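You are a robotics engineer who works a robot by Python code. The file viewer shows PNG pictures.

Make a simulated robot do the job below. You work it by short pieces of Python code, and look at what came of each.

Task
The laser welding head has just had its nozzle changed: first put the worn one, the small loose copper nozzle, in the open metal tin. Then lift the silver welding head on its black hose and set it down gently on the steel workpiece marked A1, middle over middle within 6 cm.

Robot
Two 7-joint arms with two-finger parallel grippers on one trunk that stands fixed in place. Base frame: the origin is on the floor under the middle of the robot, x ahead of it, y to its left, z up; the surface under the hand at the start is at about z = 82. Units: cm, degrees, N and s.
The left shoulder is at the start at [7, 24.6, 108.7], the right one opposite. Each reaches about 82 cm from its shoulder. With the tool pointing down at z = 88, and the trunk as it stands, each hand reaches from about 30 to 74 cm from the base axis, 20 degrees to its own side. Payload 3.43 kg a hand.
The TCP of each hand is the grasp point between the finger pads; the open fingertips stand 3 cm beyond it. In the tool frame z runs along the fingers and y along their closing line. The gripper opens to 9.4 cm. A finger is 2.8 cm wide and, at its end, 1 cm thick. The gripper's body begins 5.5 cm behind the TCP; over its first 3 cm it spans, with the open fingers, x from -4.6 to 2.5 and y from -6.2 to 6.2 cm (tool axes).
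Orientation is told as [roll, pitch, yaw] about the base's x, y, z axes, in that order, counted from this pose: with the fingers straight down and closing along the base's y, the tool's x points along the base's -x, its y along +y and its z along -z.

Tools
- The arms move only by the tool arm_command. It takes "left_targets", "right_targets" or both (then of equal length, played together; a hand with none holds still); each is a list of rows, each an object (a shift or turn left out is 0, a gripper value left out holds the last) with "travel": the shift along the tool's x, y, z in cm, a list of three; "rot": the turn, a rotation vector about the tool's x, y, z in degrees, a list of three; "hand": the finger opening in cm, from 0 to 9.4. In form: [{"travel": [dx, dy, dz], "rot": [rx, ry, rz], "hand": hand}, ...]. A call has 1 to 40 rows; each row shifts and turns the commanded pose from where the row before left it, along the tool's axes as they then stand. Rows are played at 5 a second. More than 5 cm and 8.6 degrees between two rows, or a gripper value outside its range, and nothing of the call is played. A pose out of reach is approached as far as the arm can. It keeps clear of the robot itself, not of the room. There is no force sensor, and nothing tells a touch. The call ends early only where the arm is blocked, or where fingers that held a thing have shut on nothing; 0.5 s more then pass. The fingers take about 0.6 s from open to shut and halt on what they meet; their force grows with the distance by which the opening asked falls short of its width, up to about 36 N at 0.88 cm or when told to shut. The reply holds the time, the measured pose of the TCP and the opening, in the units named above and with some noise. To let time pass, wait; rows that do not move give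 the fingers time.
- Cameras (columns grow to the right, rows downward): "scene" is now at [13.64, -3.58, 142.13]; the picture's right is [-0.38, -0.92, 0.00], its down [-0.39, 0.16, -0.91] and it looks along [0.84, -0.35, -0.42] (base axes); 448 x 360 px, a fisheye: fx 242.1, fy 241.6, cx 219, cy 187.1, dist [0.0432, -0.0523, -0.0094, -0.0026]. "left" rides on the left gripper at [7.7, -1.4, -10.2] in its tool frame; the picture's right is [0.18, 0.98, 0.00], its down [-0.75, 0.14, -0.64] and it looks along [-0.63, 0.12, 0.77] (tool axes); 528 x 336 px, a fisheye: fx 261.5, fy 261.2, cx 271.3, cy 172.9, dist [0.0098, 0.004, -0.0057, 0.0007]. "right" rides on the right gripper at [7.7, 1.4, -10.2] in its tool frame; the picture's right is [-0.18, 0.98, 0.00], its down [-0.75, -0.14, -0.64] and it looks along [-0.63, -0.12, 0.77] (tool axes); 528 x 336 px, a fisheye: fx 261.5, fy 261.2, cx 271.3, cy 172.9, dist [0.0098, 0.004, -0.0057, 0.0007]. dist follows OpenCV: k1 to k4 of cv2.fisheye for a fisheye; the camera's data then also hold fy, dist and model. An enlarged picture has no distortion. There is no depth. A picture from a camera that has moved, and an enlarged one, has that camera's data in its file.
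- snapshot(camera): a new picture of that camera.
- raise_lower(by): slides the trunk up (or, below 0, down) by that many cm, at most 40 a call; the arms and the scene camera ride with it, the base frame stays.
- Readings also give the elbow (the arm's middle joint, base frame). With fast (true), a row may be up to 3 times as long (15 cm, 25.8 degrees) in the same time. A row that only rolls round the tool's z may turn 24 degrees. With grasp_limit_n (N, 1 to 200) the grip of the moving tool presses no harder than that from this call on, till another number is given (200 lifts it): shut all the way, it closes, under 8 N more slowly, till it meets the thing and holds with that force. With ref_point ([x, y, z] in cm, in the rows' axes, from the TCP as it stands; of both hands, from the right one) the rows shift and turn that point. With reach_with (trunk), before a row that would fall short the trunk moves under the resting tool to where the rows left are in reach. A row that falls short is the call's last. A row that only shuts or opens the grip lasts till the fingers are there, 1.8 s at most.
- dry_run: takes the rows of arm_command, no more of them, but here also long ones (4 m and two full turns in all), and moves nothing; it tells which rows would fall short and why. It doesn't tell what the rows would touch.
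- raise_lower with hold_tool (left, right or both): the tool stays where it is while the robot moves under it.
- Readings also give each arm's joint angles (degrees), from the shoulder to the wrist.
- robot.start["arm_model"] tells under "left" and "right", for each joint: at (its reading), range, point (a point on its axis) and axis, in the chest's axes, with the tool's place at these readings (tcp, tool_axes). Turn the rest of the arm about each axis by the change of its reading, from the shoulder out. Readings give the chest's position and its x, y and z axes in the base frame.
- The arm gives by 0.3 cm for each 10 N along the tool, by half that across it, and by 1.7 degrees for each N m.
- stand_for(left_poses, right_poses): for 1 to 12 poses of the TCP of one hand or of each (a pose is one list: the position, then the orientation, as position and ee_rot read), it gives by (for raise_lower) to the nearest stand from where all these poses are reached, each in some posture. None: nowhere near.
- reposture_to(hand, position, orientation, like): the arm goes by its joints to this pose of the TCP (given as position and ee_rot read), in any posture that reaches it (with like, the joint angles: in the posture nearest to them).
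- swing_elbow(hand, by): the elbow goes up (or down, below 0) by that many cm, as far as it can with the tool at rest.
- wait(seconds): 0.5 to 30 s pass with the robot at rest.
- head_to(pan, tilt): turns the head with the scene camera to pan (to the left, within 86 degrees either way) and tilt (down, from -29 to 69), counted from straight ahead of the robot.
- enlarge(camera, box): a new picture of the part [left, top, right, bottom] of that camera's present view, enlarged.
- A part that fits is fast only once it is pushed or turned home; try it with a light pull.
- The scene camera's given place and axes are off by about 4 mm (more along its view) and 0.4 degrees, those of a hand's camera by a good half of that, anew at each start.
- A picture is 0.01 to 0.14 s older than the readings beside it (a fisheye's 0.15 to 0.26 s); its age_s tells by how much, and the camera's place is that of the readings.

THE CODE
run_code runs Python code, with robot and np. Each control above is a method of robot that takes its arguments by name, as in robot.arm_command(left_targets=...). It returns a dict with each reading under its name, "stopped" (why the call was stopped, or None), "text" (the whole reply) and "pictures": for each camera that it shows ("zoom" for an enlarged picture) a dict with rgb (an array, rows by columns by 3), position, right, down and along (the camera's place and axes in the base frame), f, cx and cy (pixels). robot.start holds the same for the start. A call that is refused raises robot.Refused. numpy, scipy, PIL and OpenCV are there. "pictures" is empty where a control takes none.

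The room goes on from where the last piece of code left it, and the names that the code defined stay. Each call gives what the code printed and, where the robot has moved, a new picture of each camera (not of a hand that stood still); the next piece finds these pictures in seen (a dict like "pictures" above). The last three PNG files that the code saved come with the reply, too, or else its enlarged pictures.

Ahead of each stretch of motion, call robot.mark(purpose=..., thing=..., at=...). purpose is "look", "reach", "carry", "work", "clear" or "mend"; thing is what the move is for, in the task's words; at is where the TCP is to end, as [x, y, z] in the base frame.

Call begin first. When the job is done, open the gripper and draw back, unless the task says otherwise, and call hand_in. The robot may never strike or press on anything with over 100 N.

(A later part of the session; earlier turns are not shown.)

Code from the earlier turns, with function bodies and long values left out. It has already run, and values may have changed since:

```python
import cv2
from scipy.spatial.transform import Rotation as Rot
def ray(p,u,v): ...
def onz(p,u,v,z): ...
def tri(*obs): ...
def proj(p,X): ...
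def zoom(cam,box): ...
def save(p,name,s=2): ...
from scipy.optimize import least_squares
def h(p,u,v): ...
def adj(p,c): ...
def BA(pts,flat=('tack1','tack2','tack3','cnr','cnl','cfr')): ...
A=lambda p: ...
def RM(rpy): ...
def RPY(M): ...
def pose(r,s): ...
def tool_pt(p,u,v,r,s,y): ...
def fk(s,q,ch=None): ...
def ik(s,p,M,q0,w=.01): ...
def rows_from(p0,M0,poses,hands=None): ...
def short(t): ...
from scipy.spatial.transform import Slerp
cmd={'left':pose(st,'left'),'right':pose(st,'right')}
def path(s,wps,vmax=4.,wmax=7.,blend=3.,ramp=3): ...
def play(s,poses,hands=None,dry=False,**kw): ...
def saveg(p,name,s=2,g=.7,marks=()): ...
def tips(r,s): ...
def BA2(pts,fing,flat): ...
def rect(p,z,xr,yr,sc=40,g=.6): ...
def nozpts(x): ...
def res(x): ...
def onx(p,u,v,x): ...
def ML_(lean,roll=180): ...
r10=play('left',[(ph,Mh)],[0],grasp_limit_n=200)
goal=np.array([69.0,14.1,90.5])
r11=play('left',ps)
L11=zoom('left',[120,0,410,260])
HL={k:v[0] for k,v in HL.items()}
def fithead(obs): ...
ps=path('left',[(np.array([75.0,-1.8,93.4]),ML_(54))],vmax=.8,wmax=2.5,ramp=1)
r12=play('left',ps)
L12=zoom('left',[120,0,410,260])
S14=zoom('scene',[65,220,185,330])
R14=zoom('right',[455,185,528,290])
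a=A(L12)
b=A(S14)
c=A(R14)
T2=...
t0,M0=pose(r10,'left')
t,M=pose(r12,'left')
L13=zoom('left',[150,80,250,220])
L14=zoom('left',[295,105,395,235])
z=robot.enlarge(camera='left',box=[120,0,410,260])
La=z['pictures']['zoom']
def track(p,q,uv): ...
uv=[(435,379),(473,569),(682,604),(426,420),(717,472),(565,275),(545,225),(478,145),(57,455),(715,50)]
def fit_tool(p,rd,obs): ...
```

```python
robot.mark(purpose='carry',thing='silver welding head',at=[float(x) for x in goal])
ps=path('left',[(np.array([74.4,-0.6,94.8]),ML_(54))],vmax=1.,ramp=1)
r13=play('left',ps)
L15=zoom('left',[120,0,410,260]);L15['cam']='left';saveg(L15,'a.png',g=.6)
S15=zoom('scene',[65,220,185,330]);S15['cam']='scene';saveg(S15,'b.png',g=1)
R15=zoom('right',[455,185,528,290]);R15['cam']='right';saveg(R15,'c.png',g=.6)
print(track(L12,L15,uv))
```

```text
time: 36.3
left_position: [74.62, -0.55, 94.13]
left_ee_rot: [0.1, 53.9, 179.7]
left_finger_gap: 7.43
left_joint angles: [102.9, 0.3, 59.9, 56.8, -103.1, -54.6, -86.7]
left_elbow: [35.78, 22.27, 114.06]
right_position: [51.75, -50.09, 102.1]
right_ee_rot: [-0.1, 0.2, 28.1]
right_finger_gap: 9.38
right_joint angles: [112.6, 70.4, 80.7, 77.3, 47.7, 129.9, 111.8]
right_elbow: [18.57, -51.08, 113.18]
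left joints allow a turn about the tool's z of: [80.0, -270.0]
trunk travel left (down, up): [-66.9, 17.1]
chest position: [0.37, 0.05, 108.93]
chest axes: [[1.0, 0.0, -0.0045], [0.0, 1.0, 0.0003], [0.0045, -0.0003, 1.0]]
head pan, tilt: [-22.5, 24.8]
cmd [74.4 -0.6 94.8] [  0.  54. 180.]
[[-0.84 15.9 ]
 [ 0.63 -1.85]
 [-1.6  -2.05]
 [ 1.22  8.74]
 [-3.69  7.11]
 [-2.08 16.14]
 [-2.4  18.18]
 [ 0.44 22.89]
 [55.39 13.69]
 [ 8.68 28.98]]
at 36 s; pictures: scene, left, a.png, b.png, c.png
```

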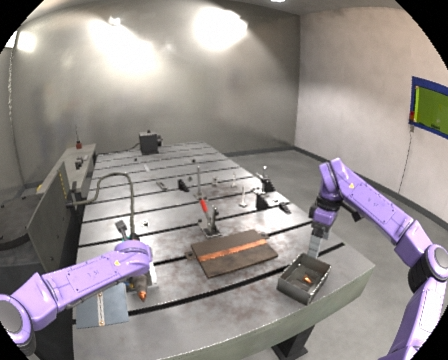

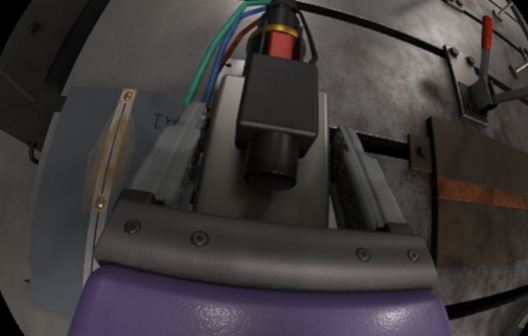

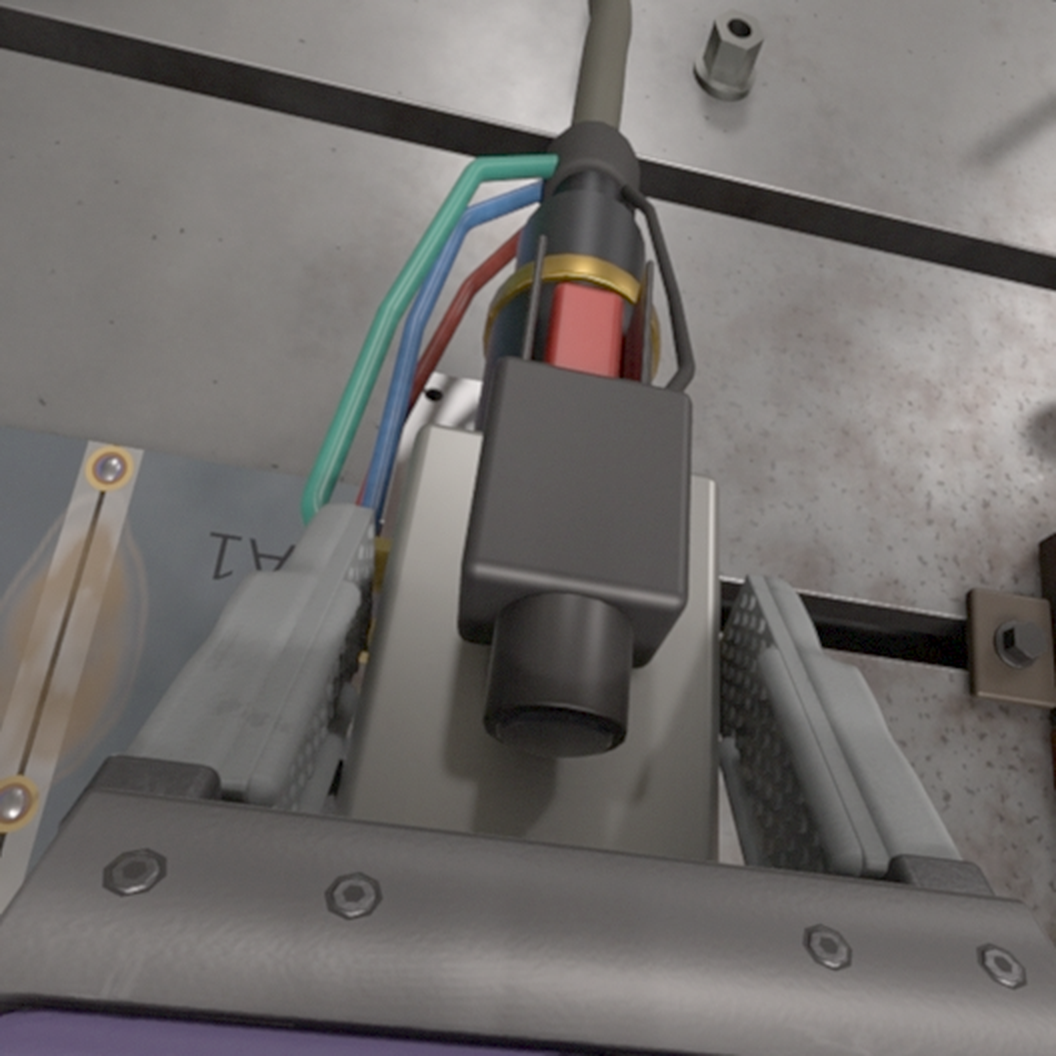

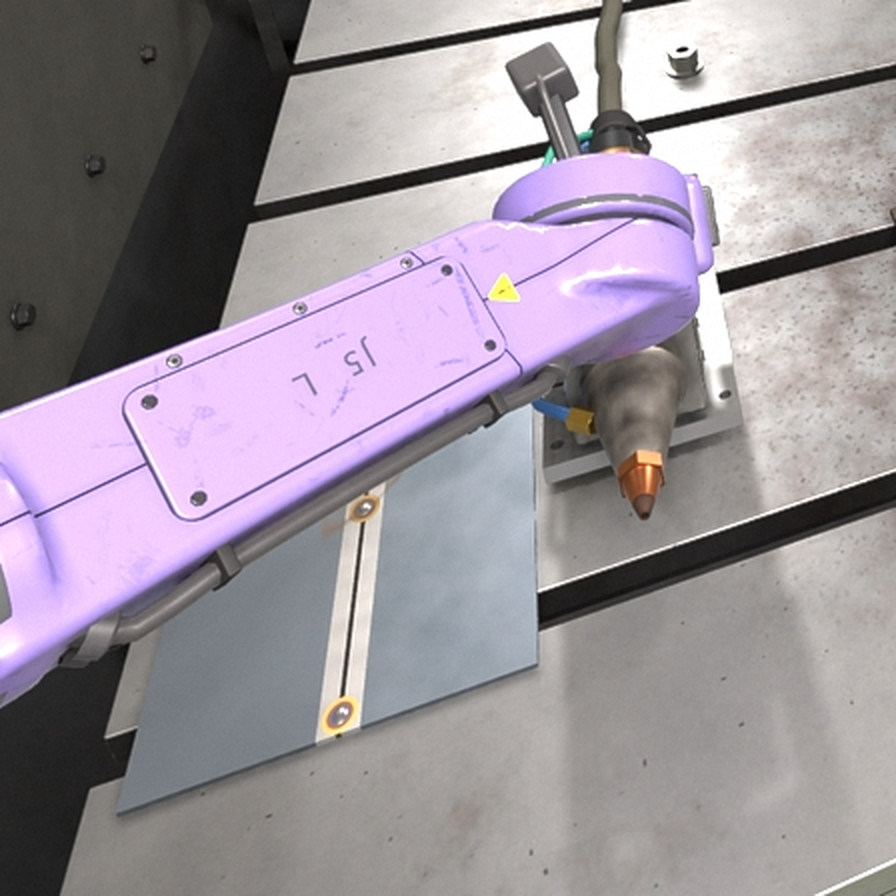

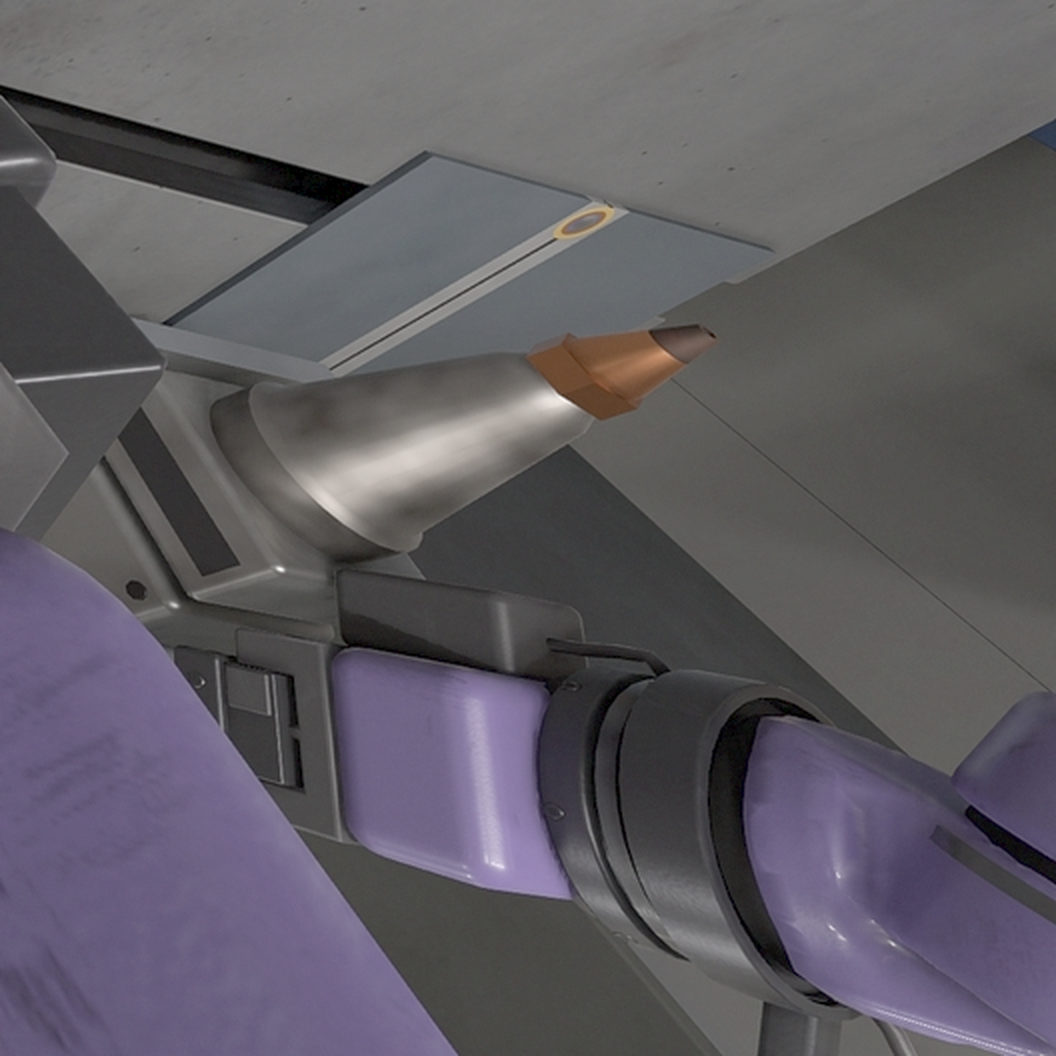

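```python
M54=ML_(54);goal=np.array([68.8,14.1,90.75])
W=[(74.3,-.2,95.4),(74.05,.9,96.15),(73.65,2.7,96.7),(73.1,5.0,96.95),(72.5,7.5,97.0),(71.9,9.9,96.95),(71.35,11.9,96.8),(70.95,13.3,96.55),(70.7,13.95,96.1),(70.6,14.1,95.5),
   (70.45,14.1,94.9),(70.25,14.1,94.3),(70.0,14.1,93.7),(69.7,14.1,93.1),(69.4,14.1,92.5),(69.15,14.1,92.0),(68.95,14.1,91.6),(68.85,14.1,91.25),(68.8,14.1,90.95),goal]
ps=[(np.array(w,float),M54) for w in W]
d=play('left',ps,dry=True);print(d['text'])
if 'every row' in d['text']:
    robot.mark(purpose='carry',thing='silver welding head',at=[float(x) for x in goal])
    r14=play('left',ps)
    L16=zoom('left',[120,0,410,260]);L16['cam']='left';saveg(L16,'a.png',g=.6)
    S16=zoom('scene',[55,220,175,340]);S16['cam']='scene';saveg(S16,'b.png',g=1)
    R16=zoom('right',[455,185,528,290]);R16['cam']='right';saveg(R16,'c.png',g=.6)
```

```text
every row is in reach
time: 39.1
left_position: [70.57, 14.19, 96.1]
left_ee_rot: [0.1, 54.9, -179.8]
left_finger_gap: 0.05
left_joint angles: [112.6, 28.6, 56.1, 87.5, -114.0, -52.8, -81.8]
left_elbow: [32.0, 36.32, 117.74]
right_position: [51.33, -50.07, 102.24]
right_ee_rot: [-0.1, 0.0, 28.0]
right_finger_gap: 9.38
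right_joint angles: [112.8, 70.5, 80.7, 77.2, 47.5, 130.1, 111.5]
right_elbow: [18.8, -50.76, 113.26]
left joints allow a turn about the tool's z of: [150.0, -290.0]
trunk travel left (down, up): [-66.9, 17.1]
chest position: [0.06, 0.01, 108.74]
chest axes: [[1.0, 0.0002, -0.0003], [-0.0002, 1.0, -0.0002], [0.0003, 0.0002, 1.0]]
head pan, tilt: [-22.5, 24.8]
stopped in row 11 (left hand): the held thing left the tool; the commanded pose is now the measured one
cmd [68.8  14.1  90.75] [  0.  54. 180.]
at 39 s; pictures: scene, right, left, a.png, b.png, c.png
```

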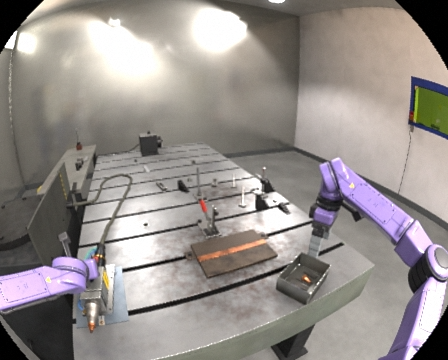

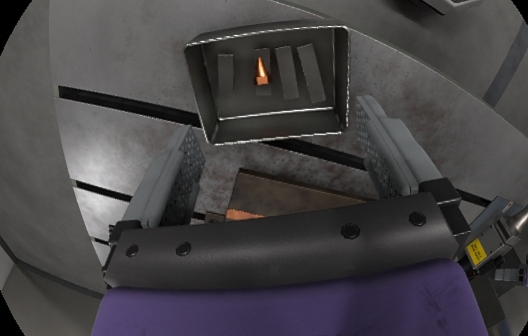

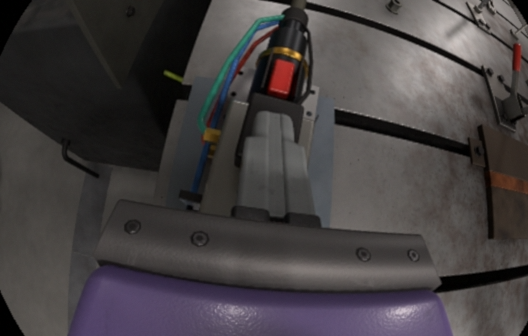

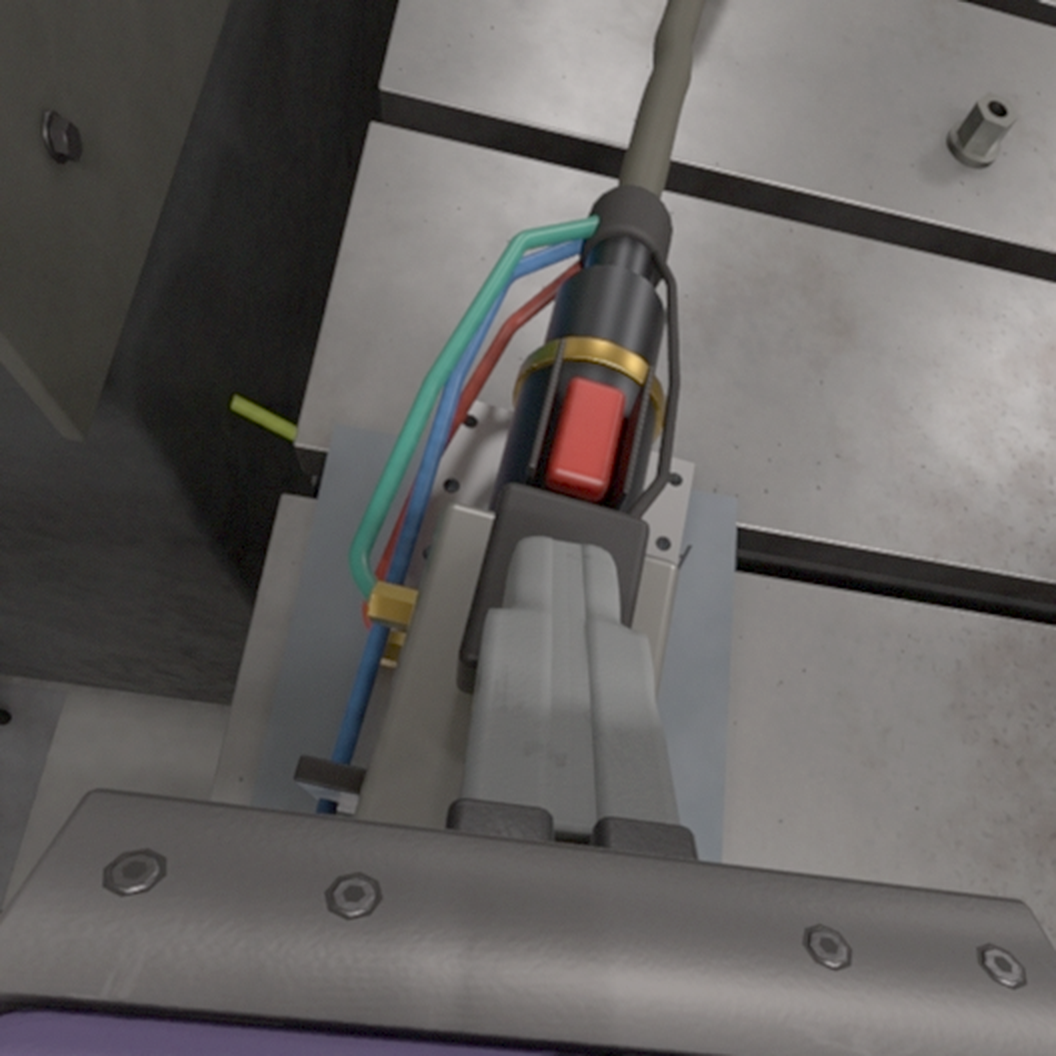

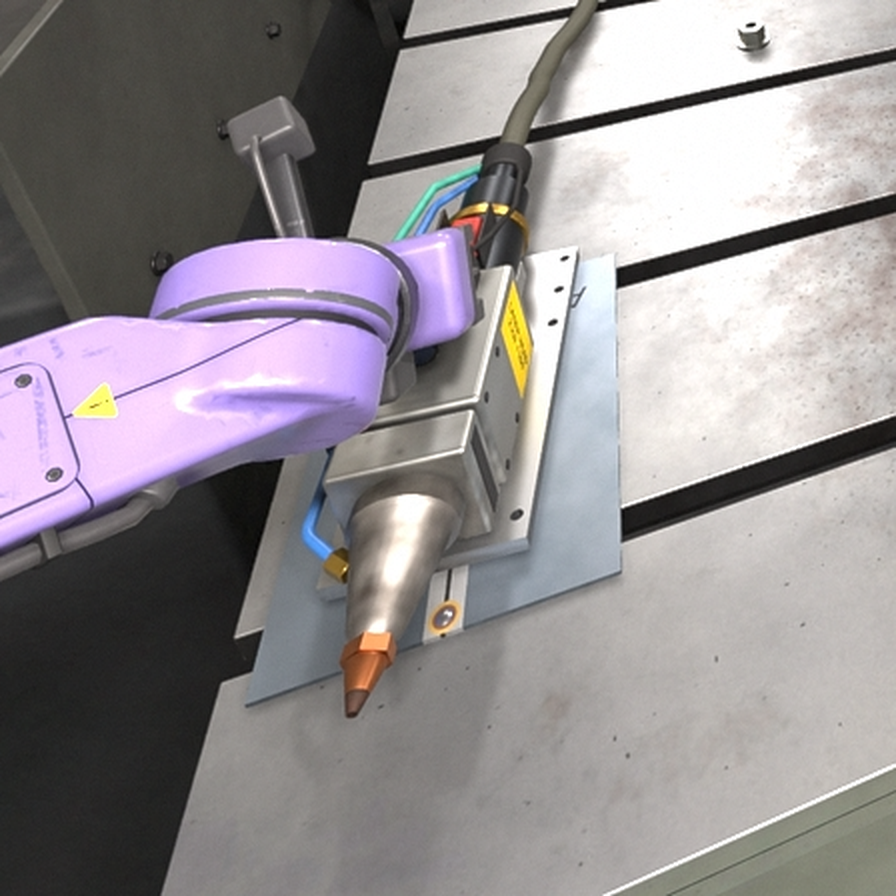

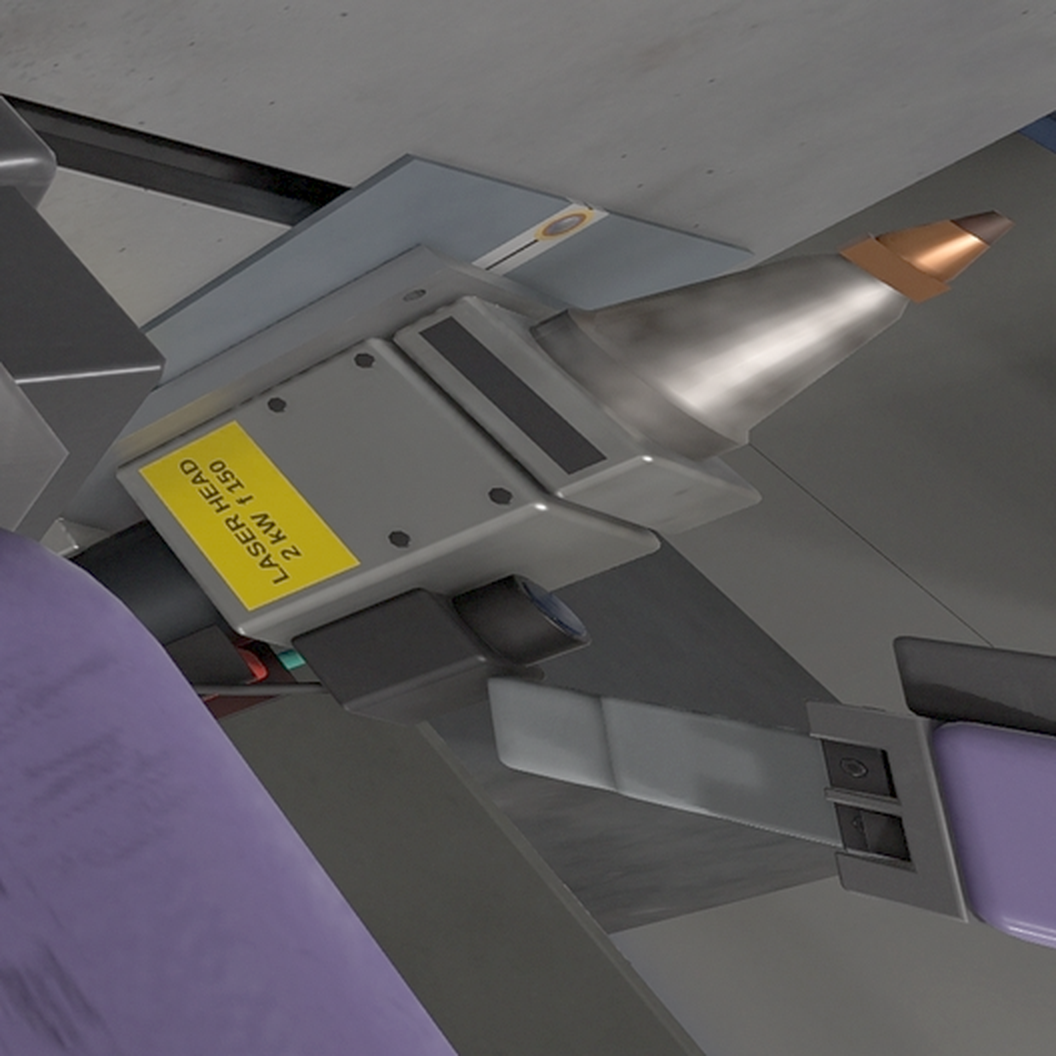

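```python
cmd['left']=pose(r14,'left')
a=A(L16);b=A(S16);c=A(R16)
HL['hole_fr']=np.array([69.36,-6.31,82.7]);HL['hole_r1']=np.array([83.45,-6.35,82.7]);HL['hole_r2']=np.array([86.48,-6.35,82.7]);HL['hole_r3']=np.array([89.45,-6.35,82.7]);HL['lens']=np.array([74.33,-2.03,91.1])
T3=fithead([('hole_l',h(a,471,421)),('hole_r3',h(a,676,479)),('hole_r2',h(a,664,543)),('main_bl',h(a,455,507)),('main_br',h(a,673,565)),('trig_b',h(a,597,384)),('guard_l',h(a,563,340)),('guard_r',h(a,652,364)),
 ('tip',h(b,352,714)),('hole_fr',h(b,517,514)),('hole_r1',h(b,553,322)),('hole_r2',h(b,559,290)),('hole_r3',h(b,565,259)),('ffr',h(b,463,447)),('ffl',h(b,327,482)),
 ('tip',h(c,1006,216)),('ffr',h(c,648,459)),('mfr',h(c,541,507)),('hole_fr',h(c,414,294)),('main_br',h(c,243,631)),('lens',h(c,554,609))])
print('plate',tri(h(b,445,616),h(c,564,225)),tri(h(b,621,571),h(c,412,157)),tri(h(b,246,705),h(c,754,252)),onz(*h(a,738,497),82.15),onz(*h(a,333,425),82.15))
def tool_x(p,u,v,r,s,x):
    t,M=pose(r,s);o,d=ray(p,u,v);o=M.T@(o-t);d=M.T@d
    return o+d*(x-o[0])/d[0]
for p,u,v in [(L13,607,212),(L13,540,393),(L13,568,410),(L14,455,192),(L14,525,392),(L14,485,405)]: print(tool_x(*h(A(dict(p,cam='left')),u,v),r12,'left',1.38))
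print('body top',T3([76.5,-2.05,89.75]),'block top',T3([78.8,-2.05,92.4]))
S17=zoom('scene',[50,130,200,280]);save(S17,'a.png')
```

```text
shift, rpy [-4.41 15.99  0.24 -0.17  0.59 -5.54] rms 0.13
 base corner [63.83 20.01 82.24]
 base corner [62.86 10.06 82.27]
 base corner [86.42 17.82 82.01]
 base corner [85.45  7.87 82.04]
plate (array([60.88, 14.16, 81.9 ]), [0.07, 0.07]) (array([59.95,  5.65, 81.8 ]), [0.07, 0.07]) (array([59.97, 22.71, 81.77]), [0.06, 0.06]) [84.75  5.46 82.15] [84.63 22.67 82.15]
[ 1.38 -3.66  3.44]
[ 1.38 -3.55  0.59]
[ 1.38 -3.33  0.43]
[1.38 4.15 3.35]
[1.38 4.05 0.61]
[1.38 3.71 0.37]
body top [72.19 14.2  90.02] block top [74.5  13.99 92.64]
at 39 s; pictures: a.png
```

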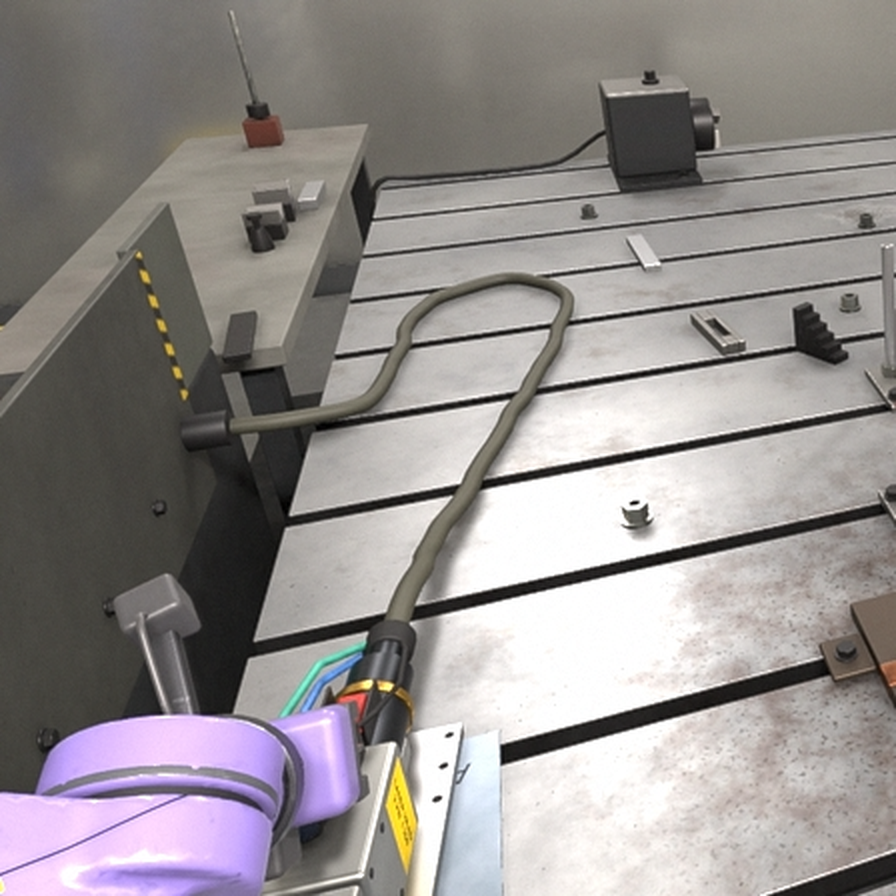

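```python
def MY(lean,yaw): return Rot.from_euler('z',yaw,degrees=True).as_matrix()@ML_(lean)
Mg=MY(13,-5.5);pg=T3([75.9,-2.05,90.7]);print(pg)
p0,M0_=cmd['left'];tip0=p0+3*M0_[:,2];tip1=pg+3*Mg[:,2]+[0,0,2.3]
n=9;v=np.minimum(1,np.minimum(np.arange(1,n+1),np.arange(n,0,-1))/2);u=np.cumsum(v)/v.sum()
sl=Slerp([0,1],Rot.from_matrix([M0_,Mg]));ps=[]
for a_ in u:
    M=sl(a_).as_matrix();tp=tip0+(tip1-tip0)*np.array([a_,a_,a_**3])+[0,0,1.2*a_*(1-a_)]
    ps.append((tp-3*M[:,2],M))
print(np.array([p+3*M[:,2] for p,M in ps]))
d=play('left',ps+[(pg,Mg),(pg+[-1,0,4],Mg),(pg+[-2,0,0],Mg)],dry=True);print(d['text'])
if 'every row' in d['text']:
    robot.mark(purpose='mend',thing='silver welding head',at=[float(x) for x in pg])
    r15=play('left',ps,[9.4]*n)
    L17=zoom('left',[120,0,410,260]);L17['cam']='left';saveg(L17,'a.png',g=.6)
    S18=zoom('scene',[55,220,175,340]);S18['cam']='scene';saveg(S18,'b.png',g=1)
    R17=zoom('right',[455,185,528,290]);R17['cam']='right';saveg(R17,'c.png',g=.6)
```

```text
[71.6  14.26 90.97]
[[72.98 14.19 94.44]
 [72.88 14.19 94.53]
 [72.79 14.19 94.51]
 [72.69 14.2  94.33]
 [72.6  14.2  93.95]
 [72.51 14.2  93.32]
 [72.41 14.2  92.4 ]
 [72.32 14.2  91.13]
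 [72.27 14.2  90.35]]
every row is in reach
time: 41.4
left_position: [71.69, 14.14, 93.09]
left_ee_rot: [0.0, 12.8, 174.7]
left_finger_gap: 9.37
left_joint angles: [99.7, 7.4, 67.4, 34.0, -45.1, -88.6, -134.7]
left_elbow: [35.83, 25.53, 112.71]
right_position: [51.3, -50.1, 102.23]
right_ee_rot: [-0.1, -0.1, 28.0]
right_finger_gap: 9.38
right_joint angles: [112.8, 70.5, 80.7, 77.3, 47.6, 130.1, 111.6]
right_elbow: [18.43, -50.63, 113.43]
left joints allow a turn about the tool's z of: [40.0, -320.0]
trunk travel left (down, up): [-66.9, 17.1]
chest position: [0.04, -0.02, 108.75]
chest axes: [[1.0, 0.0, -0.0001], [0.0, 1.0, 0.0002], [0.0001, -0.0002, 1.0]]
head pan, tilt: [-22.5, 24.8]
cmd [71.6  14.26 93.27] [  0.   13.  174.5]
at 41 s; pictures: scene, left, a.png, b.png, c.png
```

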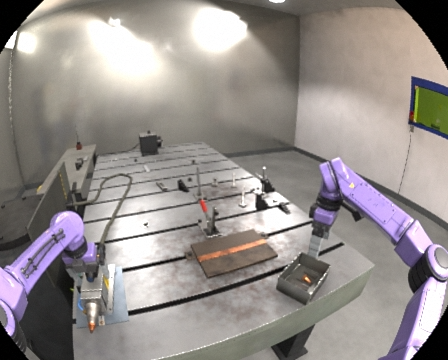

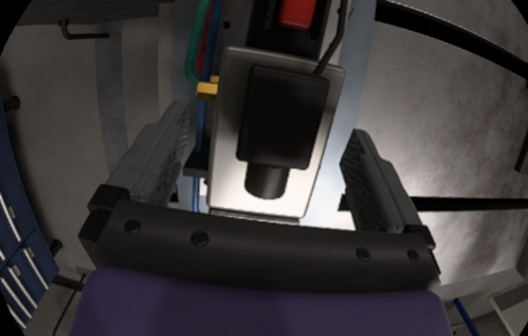

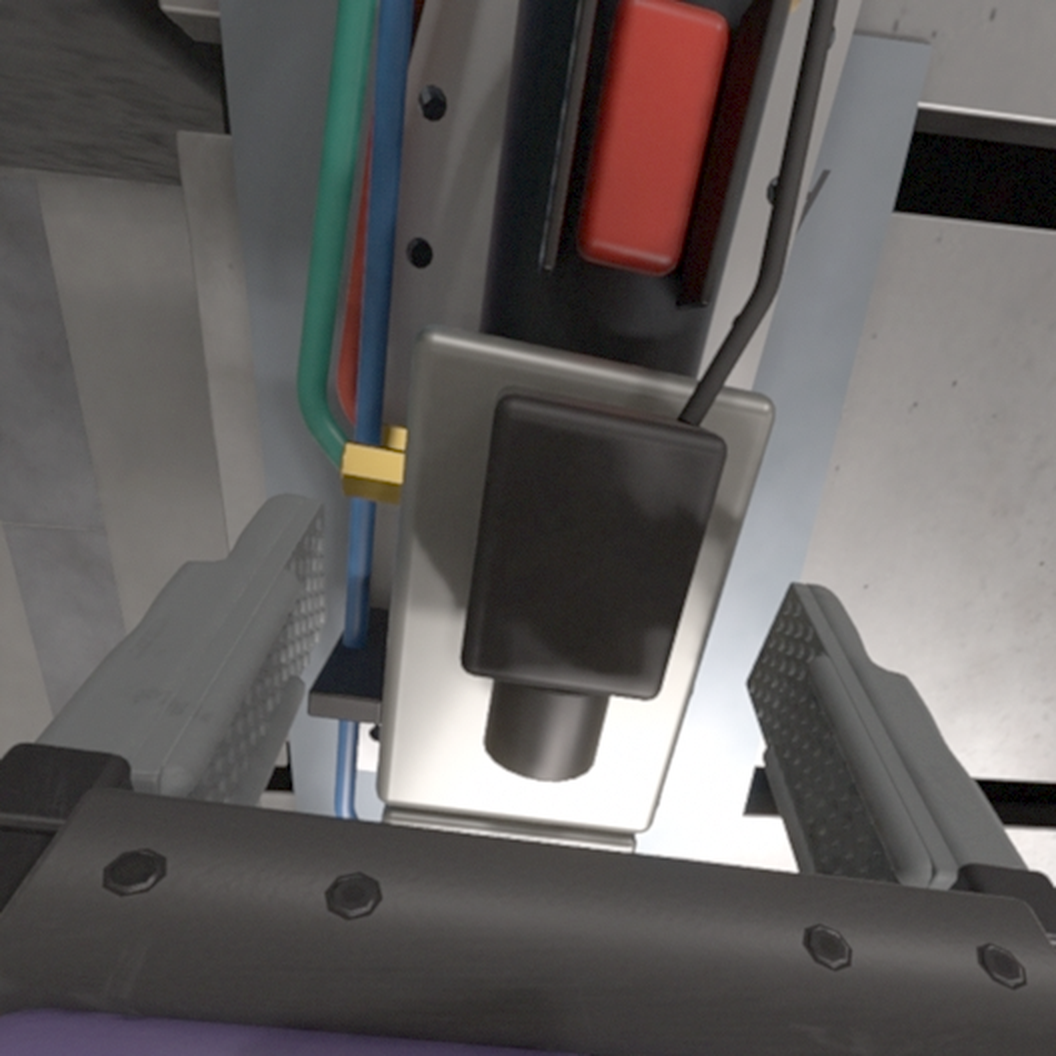

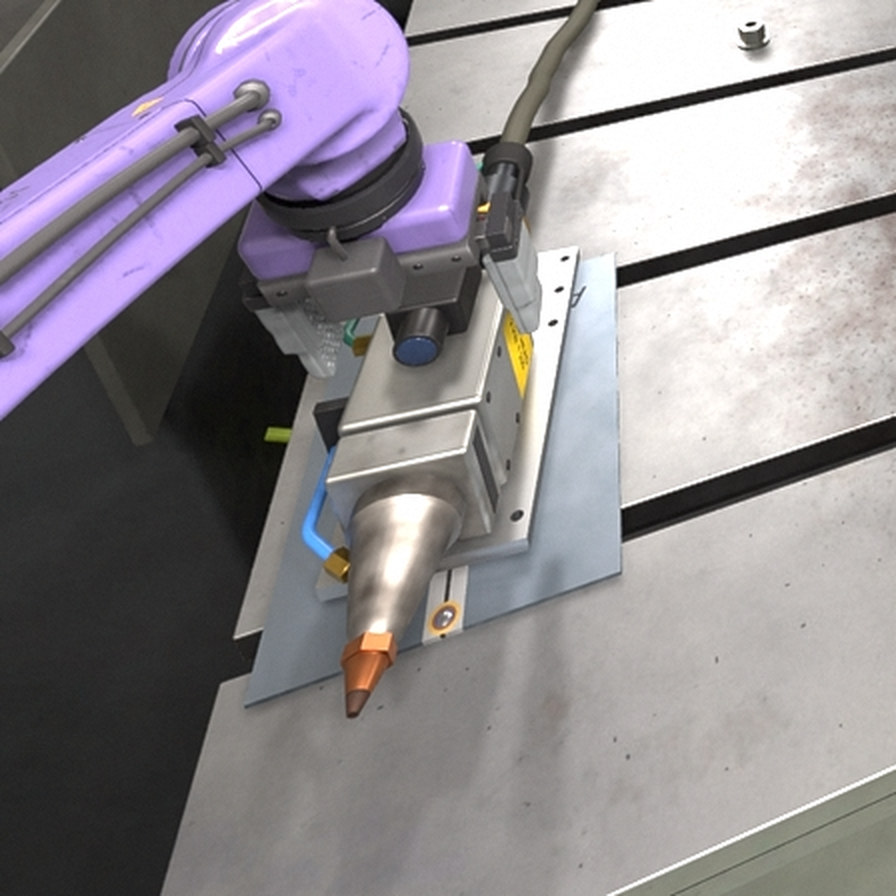

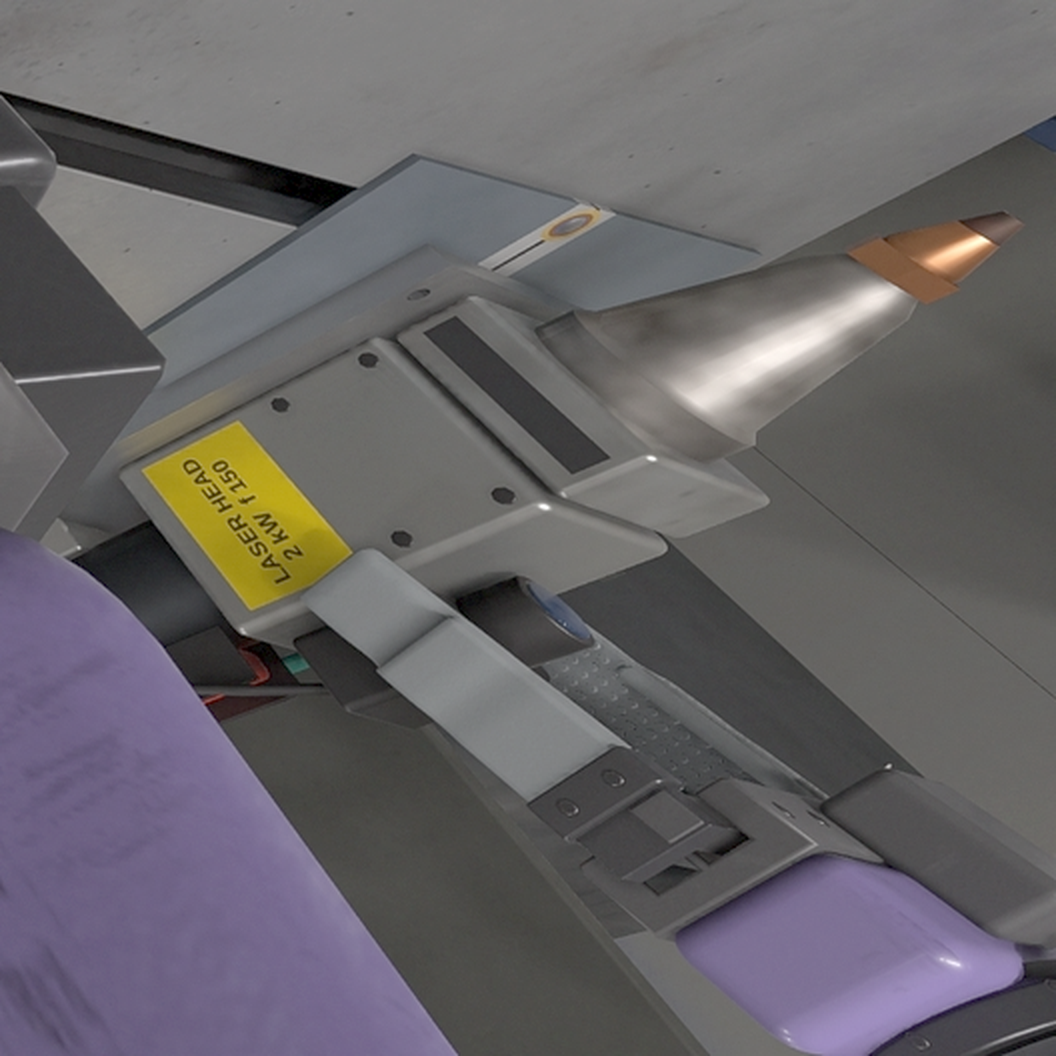

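```python
a=A(L17);b=A(S18);c=A(R17)
HL['mfl']=np.array([71.42,1.2,89.62]);HL['blk_bl']=np.array([81.15,-.31,92.25]);HL['blk_br']=np.array([81.15,-3.87,92.25]);HL['hole_l2']=np.array([86.48,2.23,82.7]);HL['hole_l1']=np.array([83.45,2.23,82.7])
obsL=[('main_bl',h(a,428,339)),('main_br',h(a,769,402)),('mfl',h(a,383,797)),('mfr',h(a,646,826)),('blk_fl',h(a,468,668)),('blk_fr',h(a,654,692)),('blk_bl',h(a,503,402)),('blk_br',h(a,721,442)),('hole_l2',h(a,432,102)),('hole_l1',h(a,419,252))]
T4=fithead(obsL)
T5=fithead(obsL+[('tip',h(b,352,714)),('hole_fr',h(b,517,514)),('hole_r1',h(b,553,322)),('hole_r2',h(b,559,290)),('hole_r3',h(b,565,259)),('ffr',h(b,463,447)),('ffl',h(b,327,482)),('lens',h(b,416,349)),
 ('tip',h(c,1014,216)),('ffr',h(c,652,459)),('mfr',h(c,544,506)),('hole_fr',h(c,419,294)),('main_br',h(c,244,631)),('lens',h(c,558,609))])
t,M=pose(r15,'left')
for T in (T4,T5): print('grip',T([75.9,-2.07,89.8]),'fitting',T([78.35,2.85,88.2]),'bracket',T([73.95,3.15,89.35]))
print('tips',[x for x,_ in tips(r15,'left')])
print('left lower tip',M.T@(tri(h(a,326,620),h(b,327,378))[0]-t),'rim end',[ (M.T@(x-t),e) for x,e in [tri(h(a,298,680),h(c,622,666))]])
# screws on the right side, in the head's first frame
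O=T5([0,0,0]);Rh=np.array([T5(e)-O for e in np.eye(3)]).T
for u,v in [(503,495),(402,538),(360,563),(544,506)]:
    o,d=ray(*h(c,u,v));o=Rh.T@(o-O);d=Rh.T@d;print(o+d*(-5.6-o[1])/d[1])
```

```text
shift, rpy [-4.68 15.95  0.28  1.04 -0.53 -5.2 ] rms 0.072
 base corner [63.52 19.91 82.16]
 base corner [62.61  9.95 81.98]
 base corner [86.12 17.85 82.38]
 base corner [85.22  7.89 82.19]
shift, rpy [-4.61 15.99  0.52  1.07  0.31 -5.27] rms 0.156
 base corner [63.6  19.96 82.58]
 base corner [62.68 10.   82.39]
 base corner [86.2  17.87 82.46]
 base corner [85.28  7.92 82.27]
grip [71.14 14.03 90.05] fitting [74.05 18.73 88.56] bracket [69.68 19.41 89.67]
grip [71.33 14.06 90.34] fitting [74.21 18.76 88.82] bracket [69.86 19.44 90.  ]
tips [array([71.43, 18.87, 89.85]), array([70.56,  9.54, 89.85]), array([74.14, 18.62, 90.47]), array([73.28,  9.29, 90.47])]
left lower tip [-1.27 -4.92  2.99] rim end [(array([-0.84, -4.61,  0.52]), [0.05, 0.05])]
[72.25 -5.6  88.9 ]
[75.45 -5.6  88.91]
[77.02 -5.6  89.1 ]
[71.62 -5.6  89.61]
at 41 s; pictures: none, as the robot has not moved
```

```python
Mg=MY(13,-5.4);pg=np.array([71.1,14.12,91.0])
robot.mark(purpose='mend',thing='silver welding head',at=[float(x) for x in pg])
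ps=[(np.array([71.25,14.15,92.6]),Mg),(np.array([71.1,14.12,91.6]),Mg),(pg,Mg),(pg,Mg)]
r16=play('left',ps,[None,None,None,0])
L18=zoom('left',[120,0,410,260]);L18['cam']='left';saveg(L18,'a.png',g=.6)
S19=zoom('scene',[65,250,125,310]);S19['cam']='scene';saveg(S19,'b.png',g=1)
R18=zoom('right',[455,185,528,290]);R18['cam']='right';saveg(R18,'c.png',g=.6)
```

```text
time: 43.2
left_position: [71.23, 14.01, 90.72]
left_ee_rot: [-0.1, 12.8, 174.7]
left_finger_gap: 7.42
left_joint angles: [99.0, 9.2, 65.7, 38.6, -46.8, -84.7, -133.8]
left_elbow: [35.73, 26.43, 111.88]
right_position: [51.31, -50.06, 102.25]
right_ee_rot: [-0.1, 0.0, 28.0]
right_finger_gap: 9.38
right_joint angles: [112.8, 70.5, 80.7, 77.3, 47.5, 130.1, 111.5]
right_elbow: [18.75, -50.72, 113.09]
left joints allow a turn about the tool's z of: [40.0, -320.0]
trunk travel left (down, up): [-66.9, 17.1]
chest position: [0.05, 0.02, 108.75]
chest axes: [[1.0, 0.0002, -0.0002], [-0.0002, 1.0, -0.0003], [0.0002, 0.0003, 1.0]]
head pan, tilt: [-22.5, 24.8]
cmd [71.1  14.12 91.  ] [  0.   13.  174.6]
at 43 s; pictures: scene, left, a.png, b.png, c.png
```

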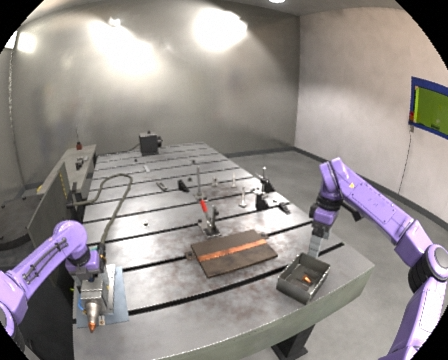

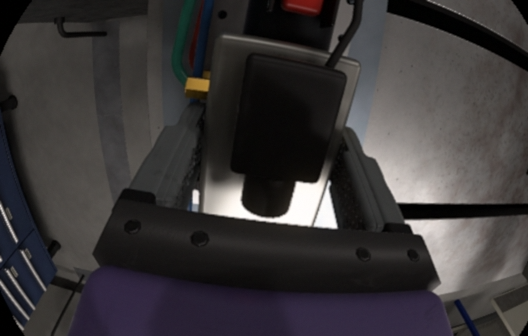

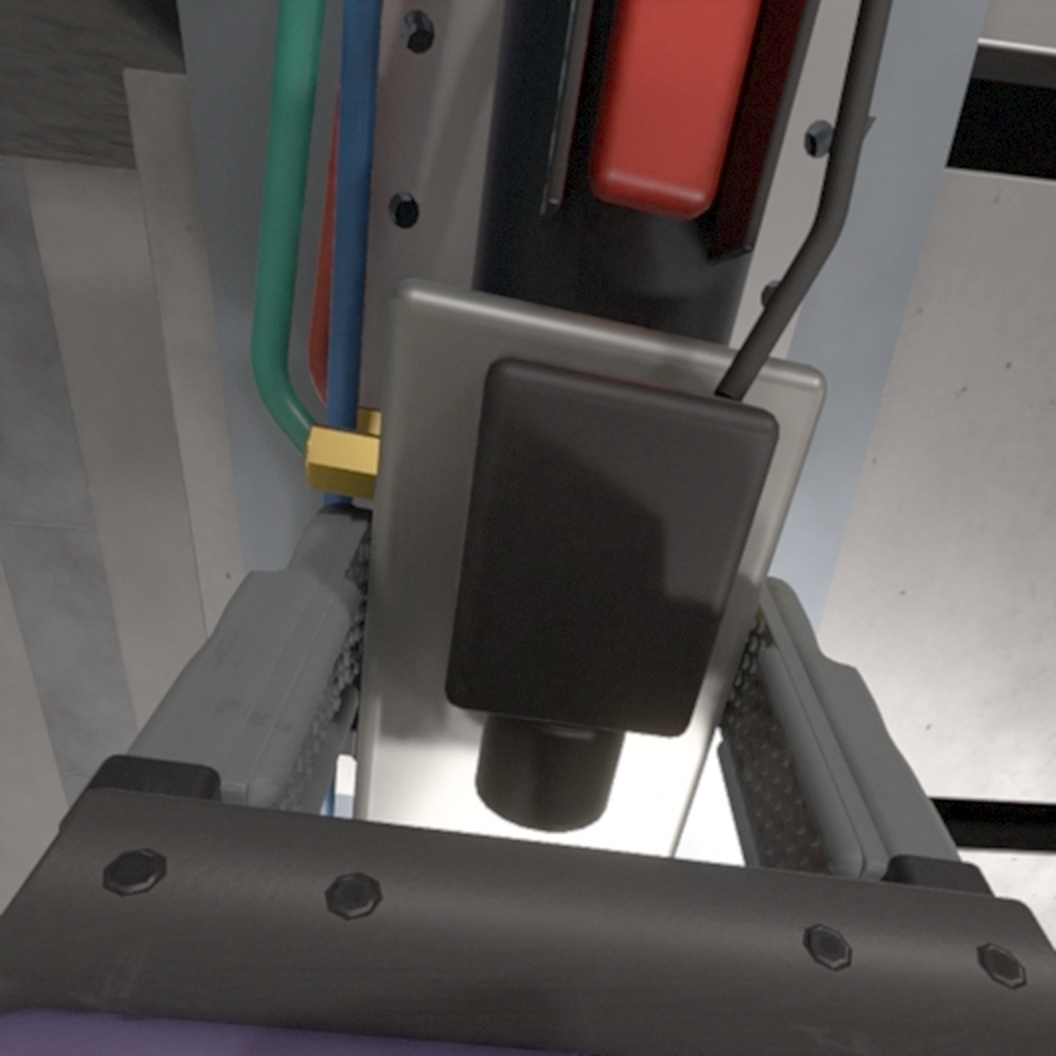

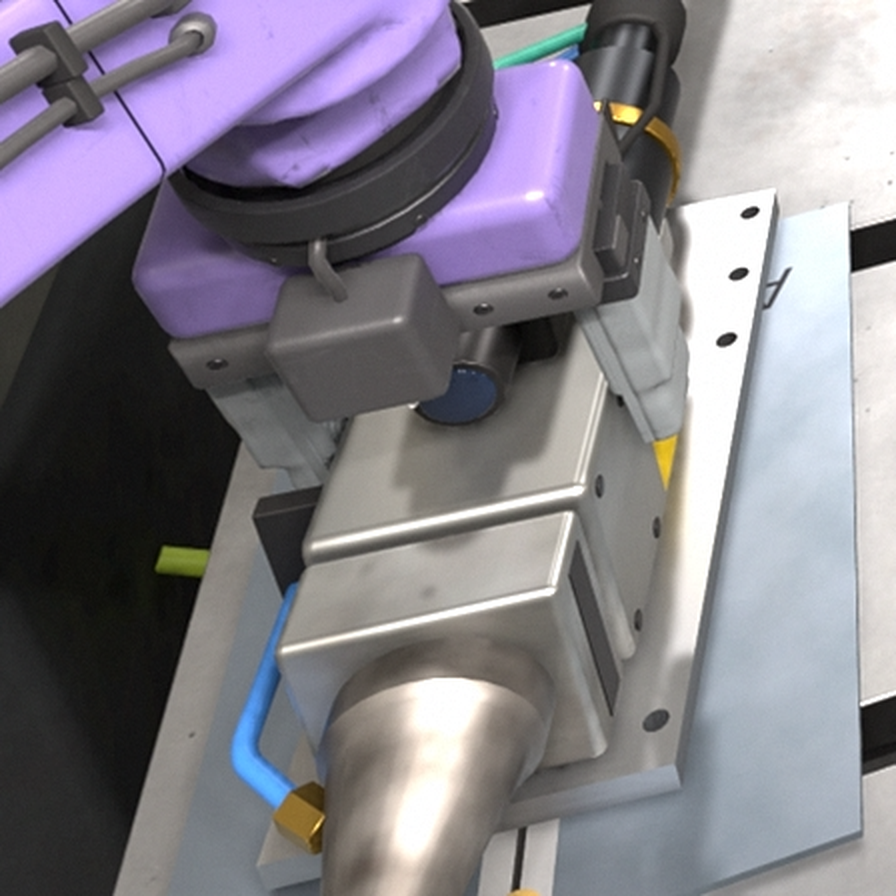

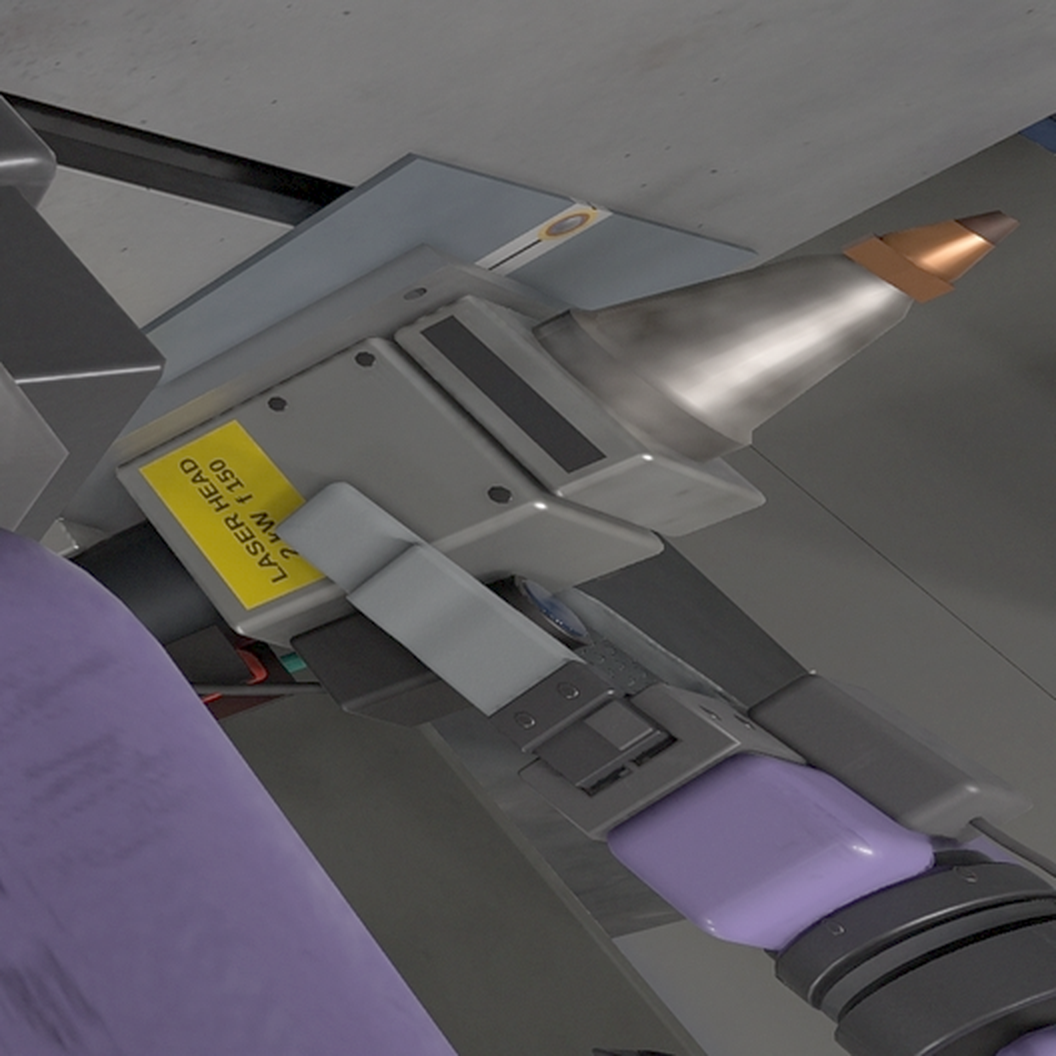

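```python
robot.mark(purpose='mend',thing='silver welding head',at=[69.2,14.1,90.9])
ps=path('left',[(pg+[-.3,0,1.9],Mg)],vmax=.8,ramp=1)
r17=play('left',ps)
L19=zoom('left',[120,0,410,260]);L19['cam']='left';saveg(L19,'a.png',g=.6)
S20=zoom('scene',[65,250,125,310]);S20['cam']='scene';saveg(S20,'b.png',g=1)
R19=zoom('right',[455,185,528,290]);R19['cam']='right';saveg(R19,'c.png',g=.6)
names=['main_bl','main_br','blk_bl','blk_br','blk_fl','blk_fr','hole_l2','hole_l1']
uv2=np.array([(407,288),(820,376),(494,368),(772,422),(452,700),(683,730),(418,32),(404,210)])
def slip(Lq):
    d=track(L18,Lq,uv2);print(d.T)
    t,M=pose(r16,'left');a=A(L18);X=[]
    for k,(u,v) in zip(names,uv2): X.append(M.T@(onz(*h(a,u,v),HL[k][2]+.27)-t))
    c0=np.array([-.8,0,1.75])
    def res(x):
        r=[]
        for Xi,(u,v) in zip(X,uv2+d):
            o,dd=ray(*h(a,u,v));r+=list(np.cross(M.T@dd,Rot.from_rotvec(x[3:],degrees=True).apply(Xi-c0)+c0+x[:3]-M.T@(o-t)))
        return r
    s=least_squares(res,np.zeros(6));print('slip, turn in tool frame',s.x,np.sqrt(2*s.cost/8).round(3))
slip(L19)
```

```text
time: 44.5
left_position: [71.25, 14.01, 91.52]
left_ee_rot: [0.4, 12.6, 174.6]
left_finger_gap: 7.41
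left_joint angles: [100.5, 10.4, 65.6, 40.9, -46.1, -84.9, -132.9]
left_elbow: [35.62, 27.4, 112.91]
right_position: [51.56, -50.14, 102.05]
right_ee_rot: [0.0, 0.1, 28.1]
right_finger_gap: 9.38
right_joint angles: [112.9, 70.4, 80.6, 77.2, 47.5, 130.2, 111.5]
right_elbow: [18.62, -51.0, 113.23]
left joints allow a turn about the tool's z of: [40.0, -320.0]
trunk travel left (down, up): [-66.9, 17.1]
chest position: [0.43, 0.03, 108.89]
chest axes: [[1.0, -0.0004, -0.0041], [0.0004, 1.0, -0.0005], [0.0041, 0.0005, 1.0]]
head pan, tilt: [-22.5, 24.8]
cmd [70.8  14.12 92.9 ] [  0.   13.  174.6]
[[  1.79  -7.24   2.    -4.73   0.86   0.98   1.04   1.98]
 [  2.57   0.77  -8.42 -10.97  -8.68  -8.75  32.62  20.1 ]]
slip, turn in tool frame [-0.07  0.01  0.03 -0.04 -2.69 -0.09] 0.016
at 44 s; pictures: scene, right, left, a.png, b.png, c.png
```

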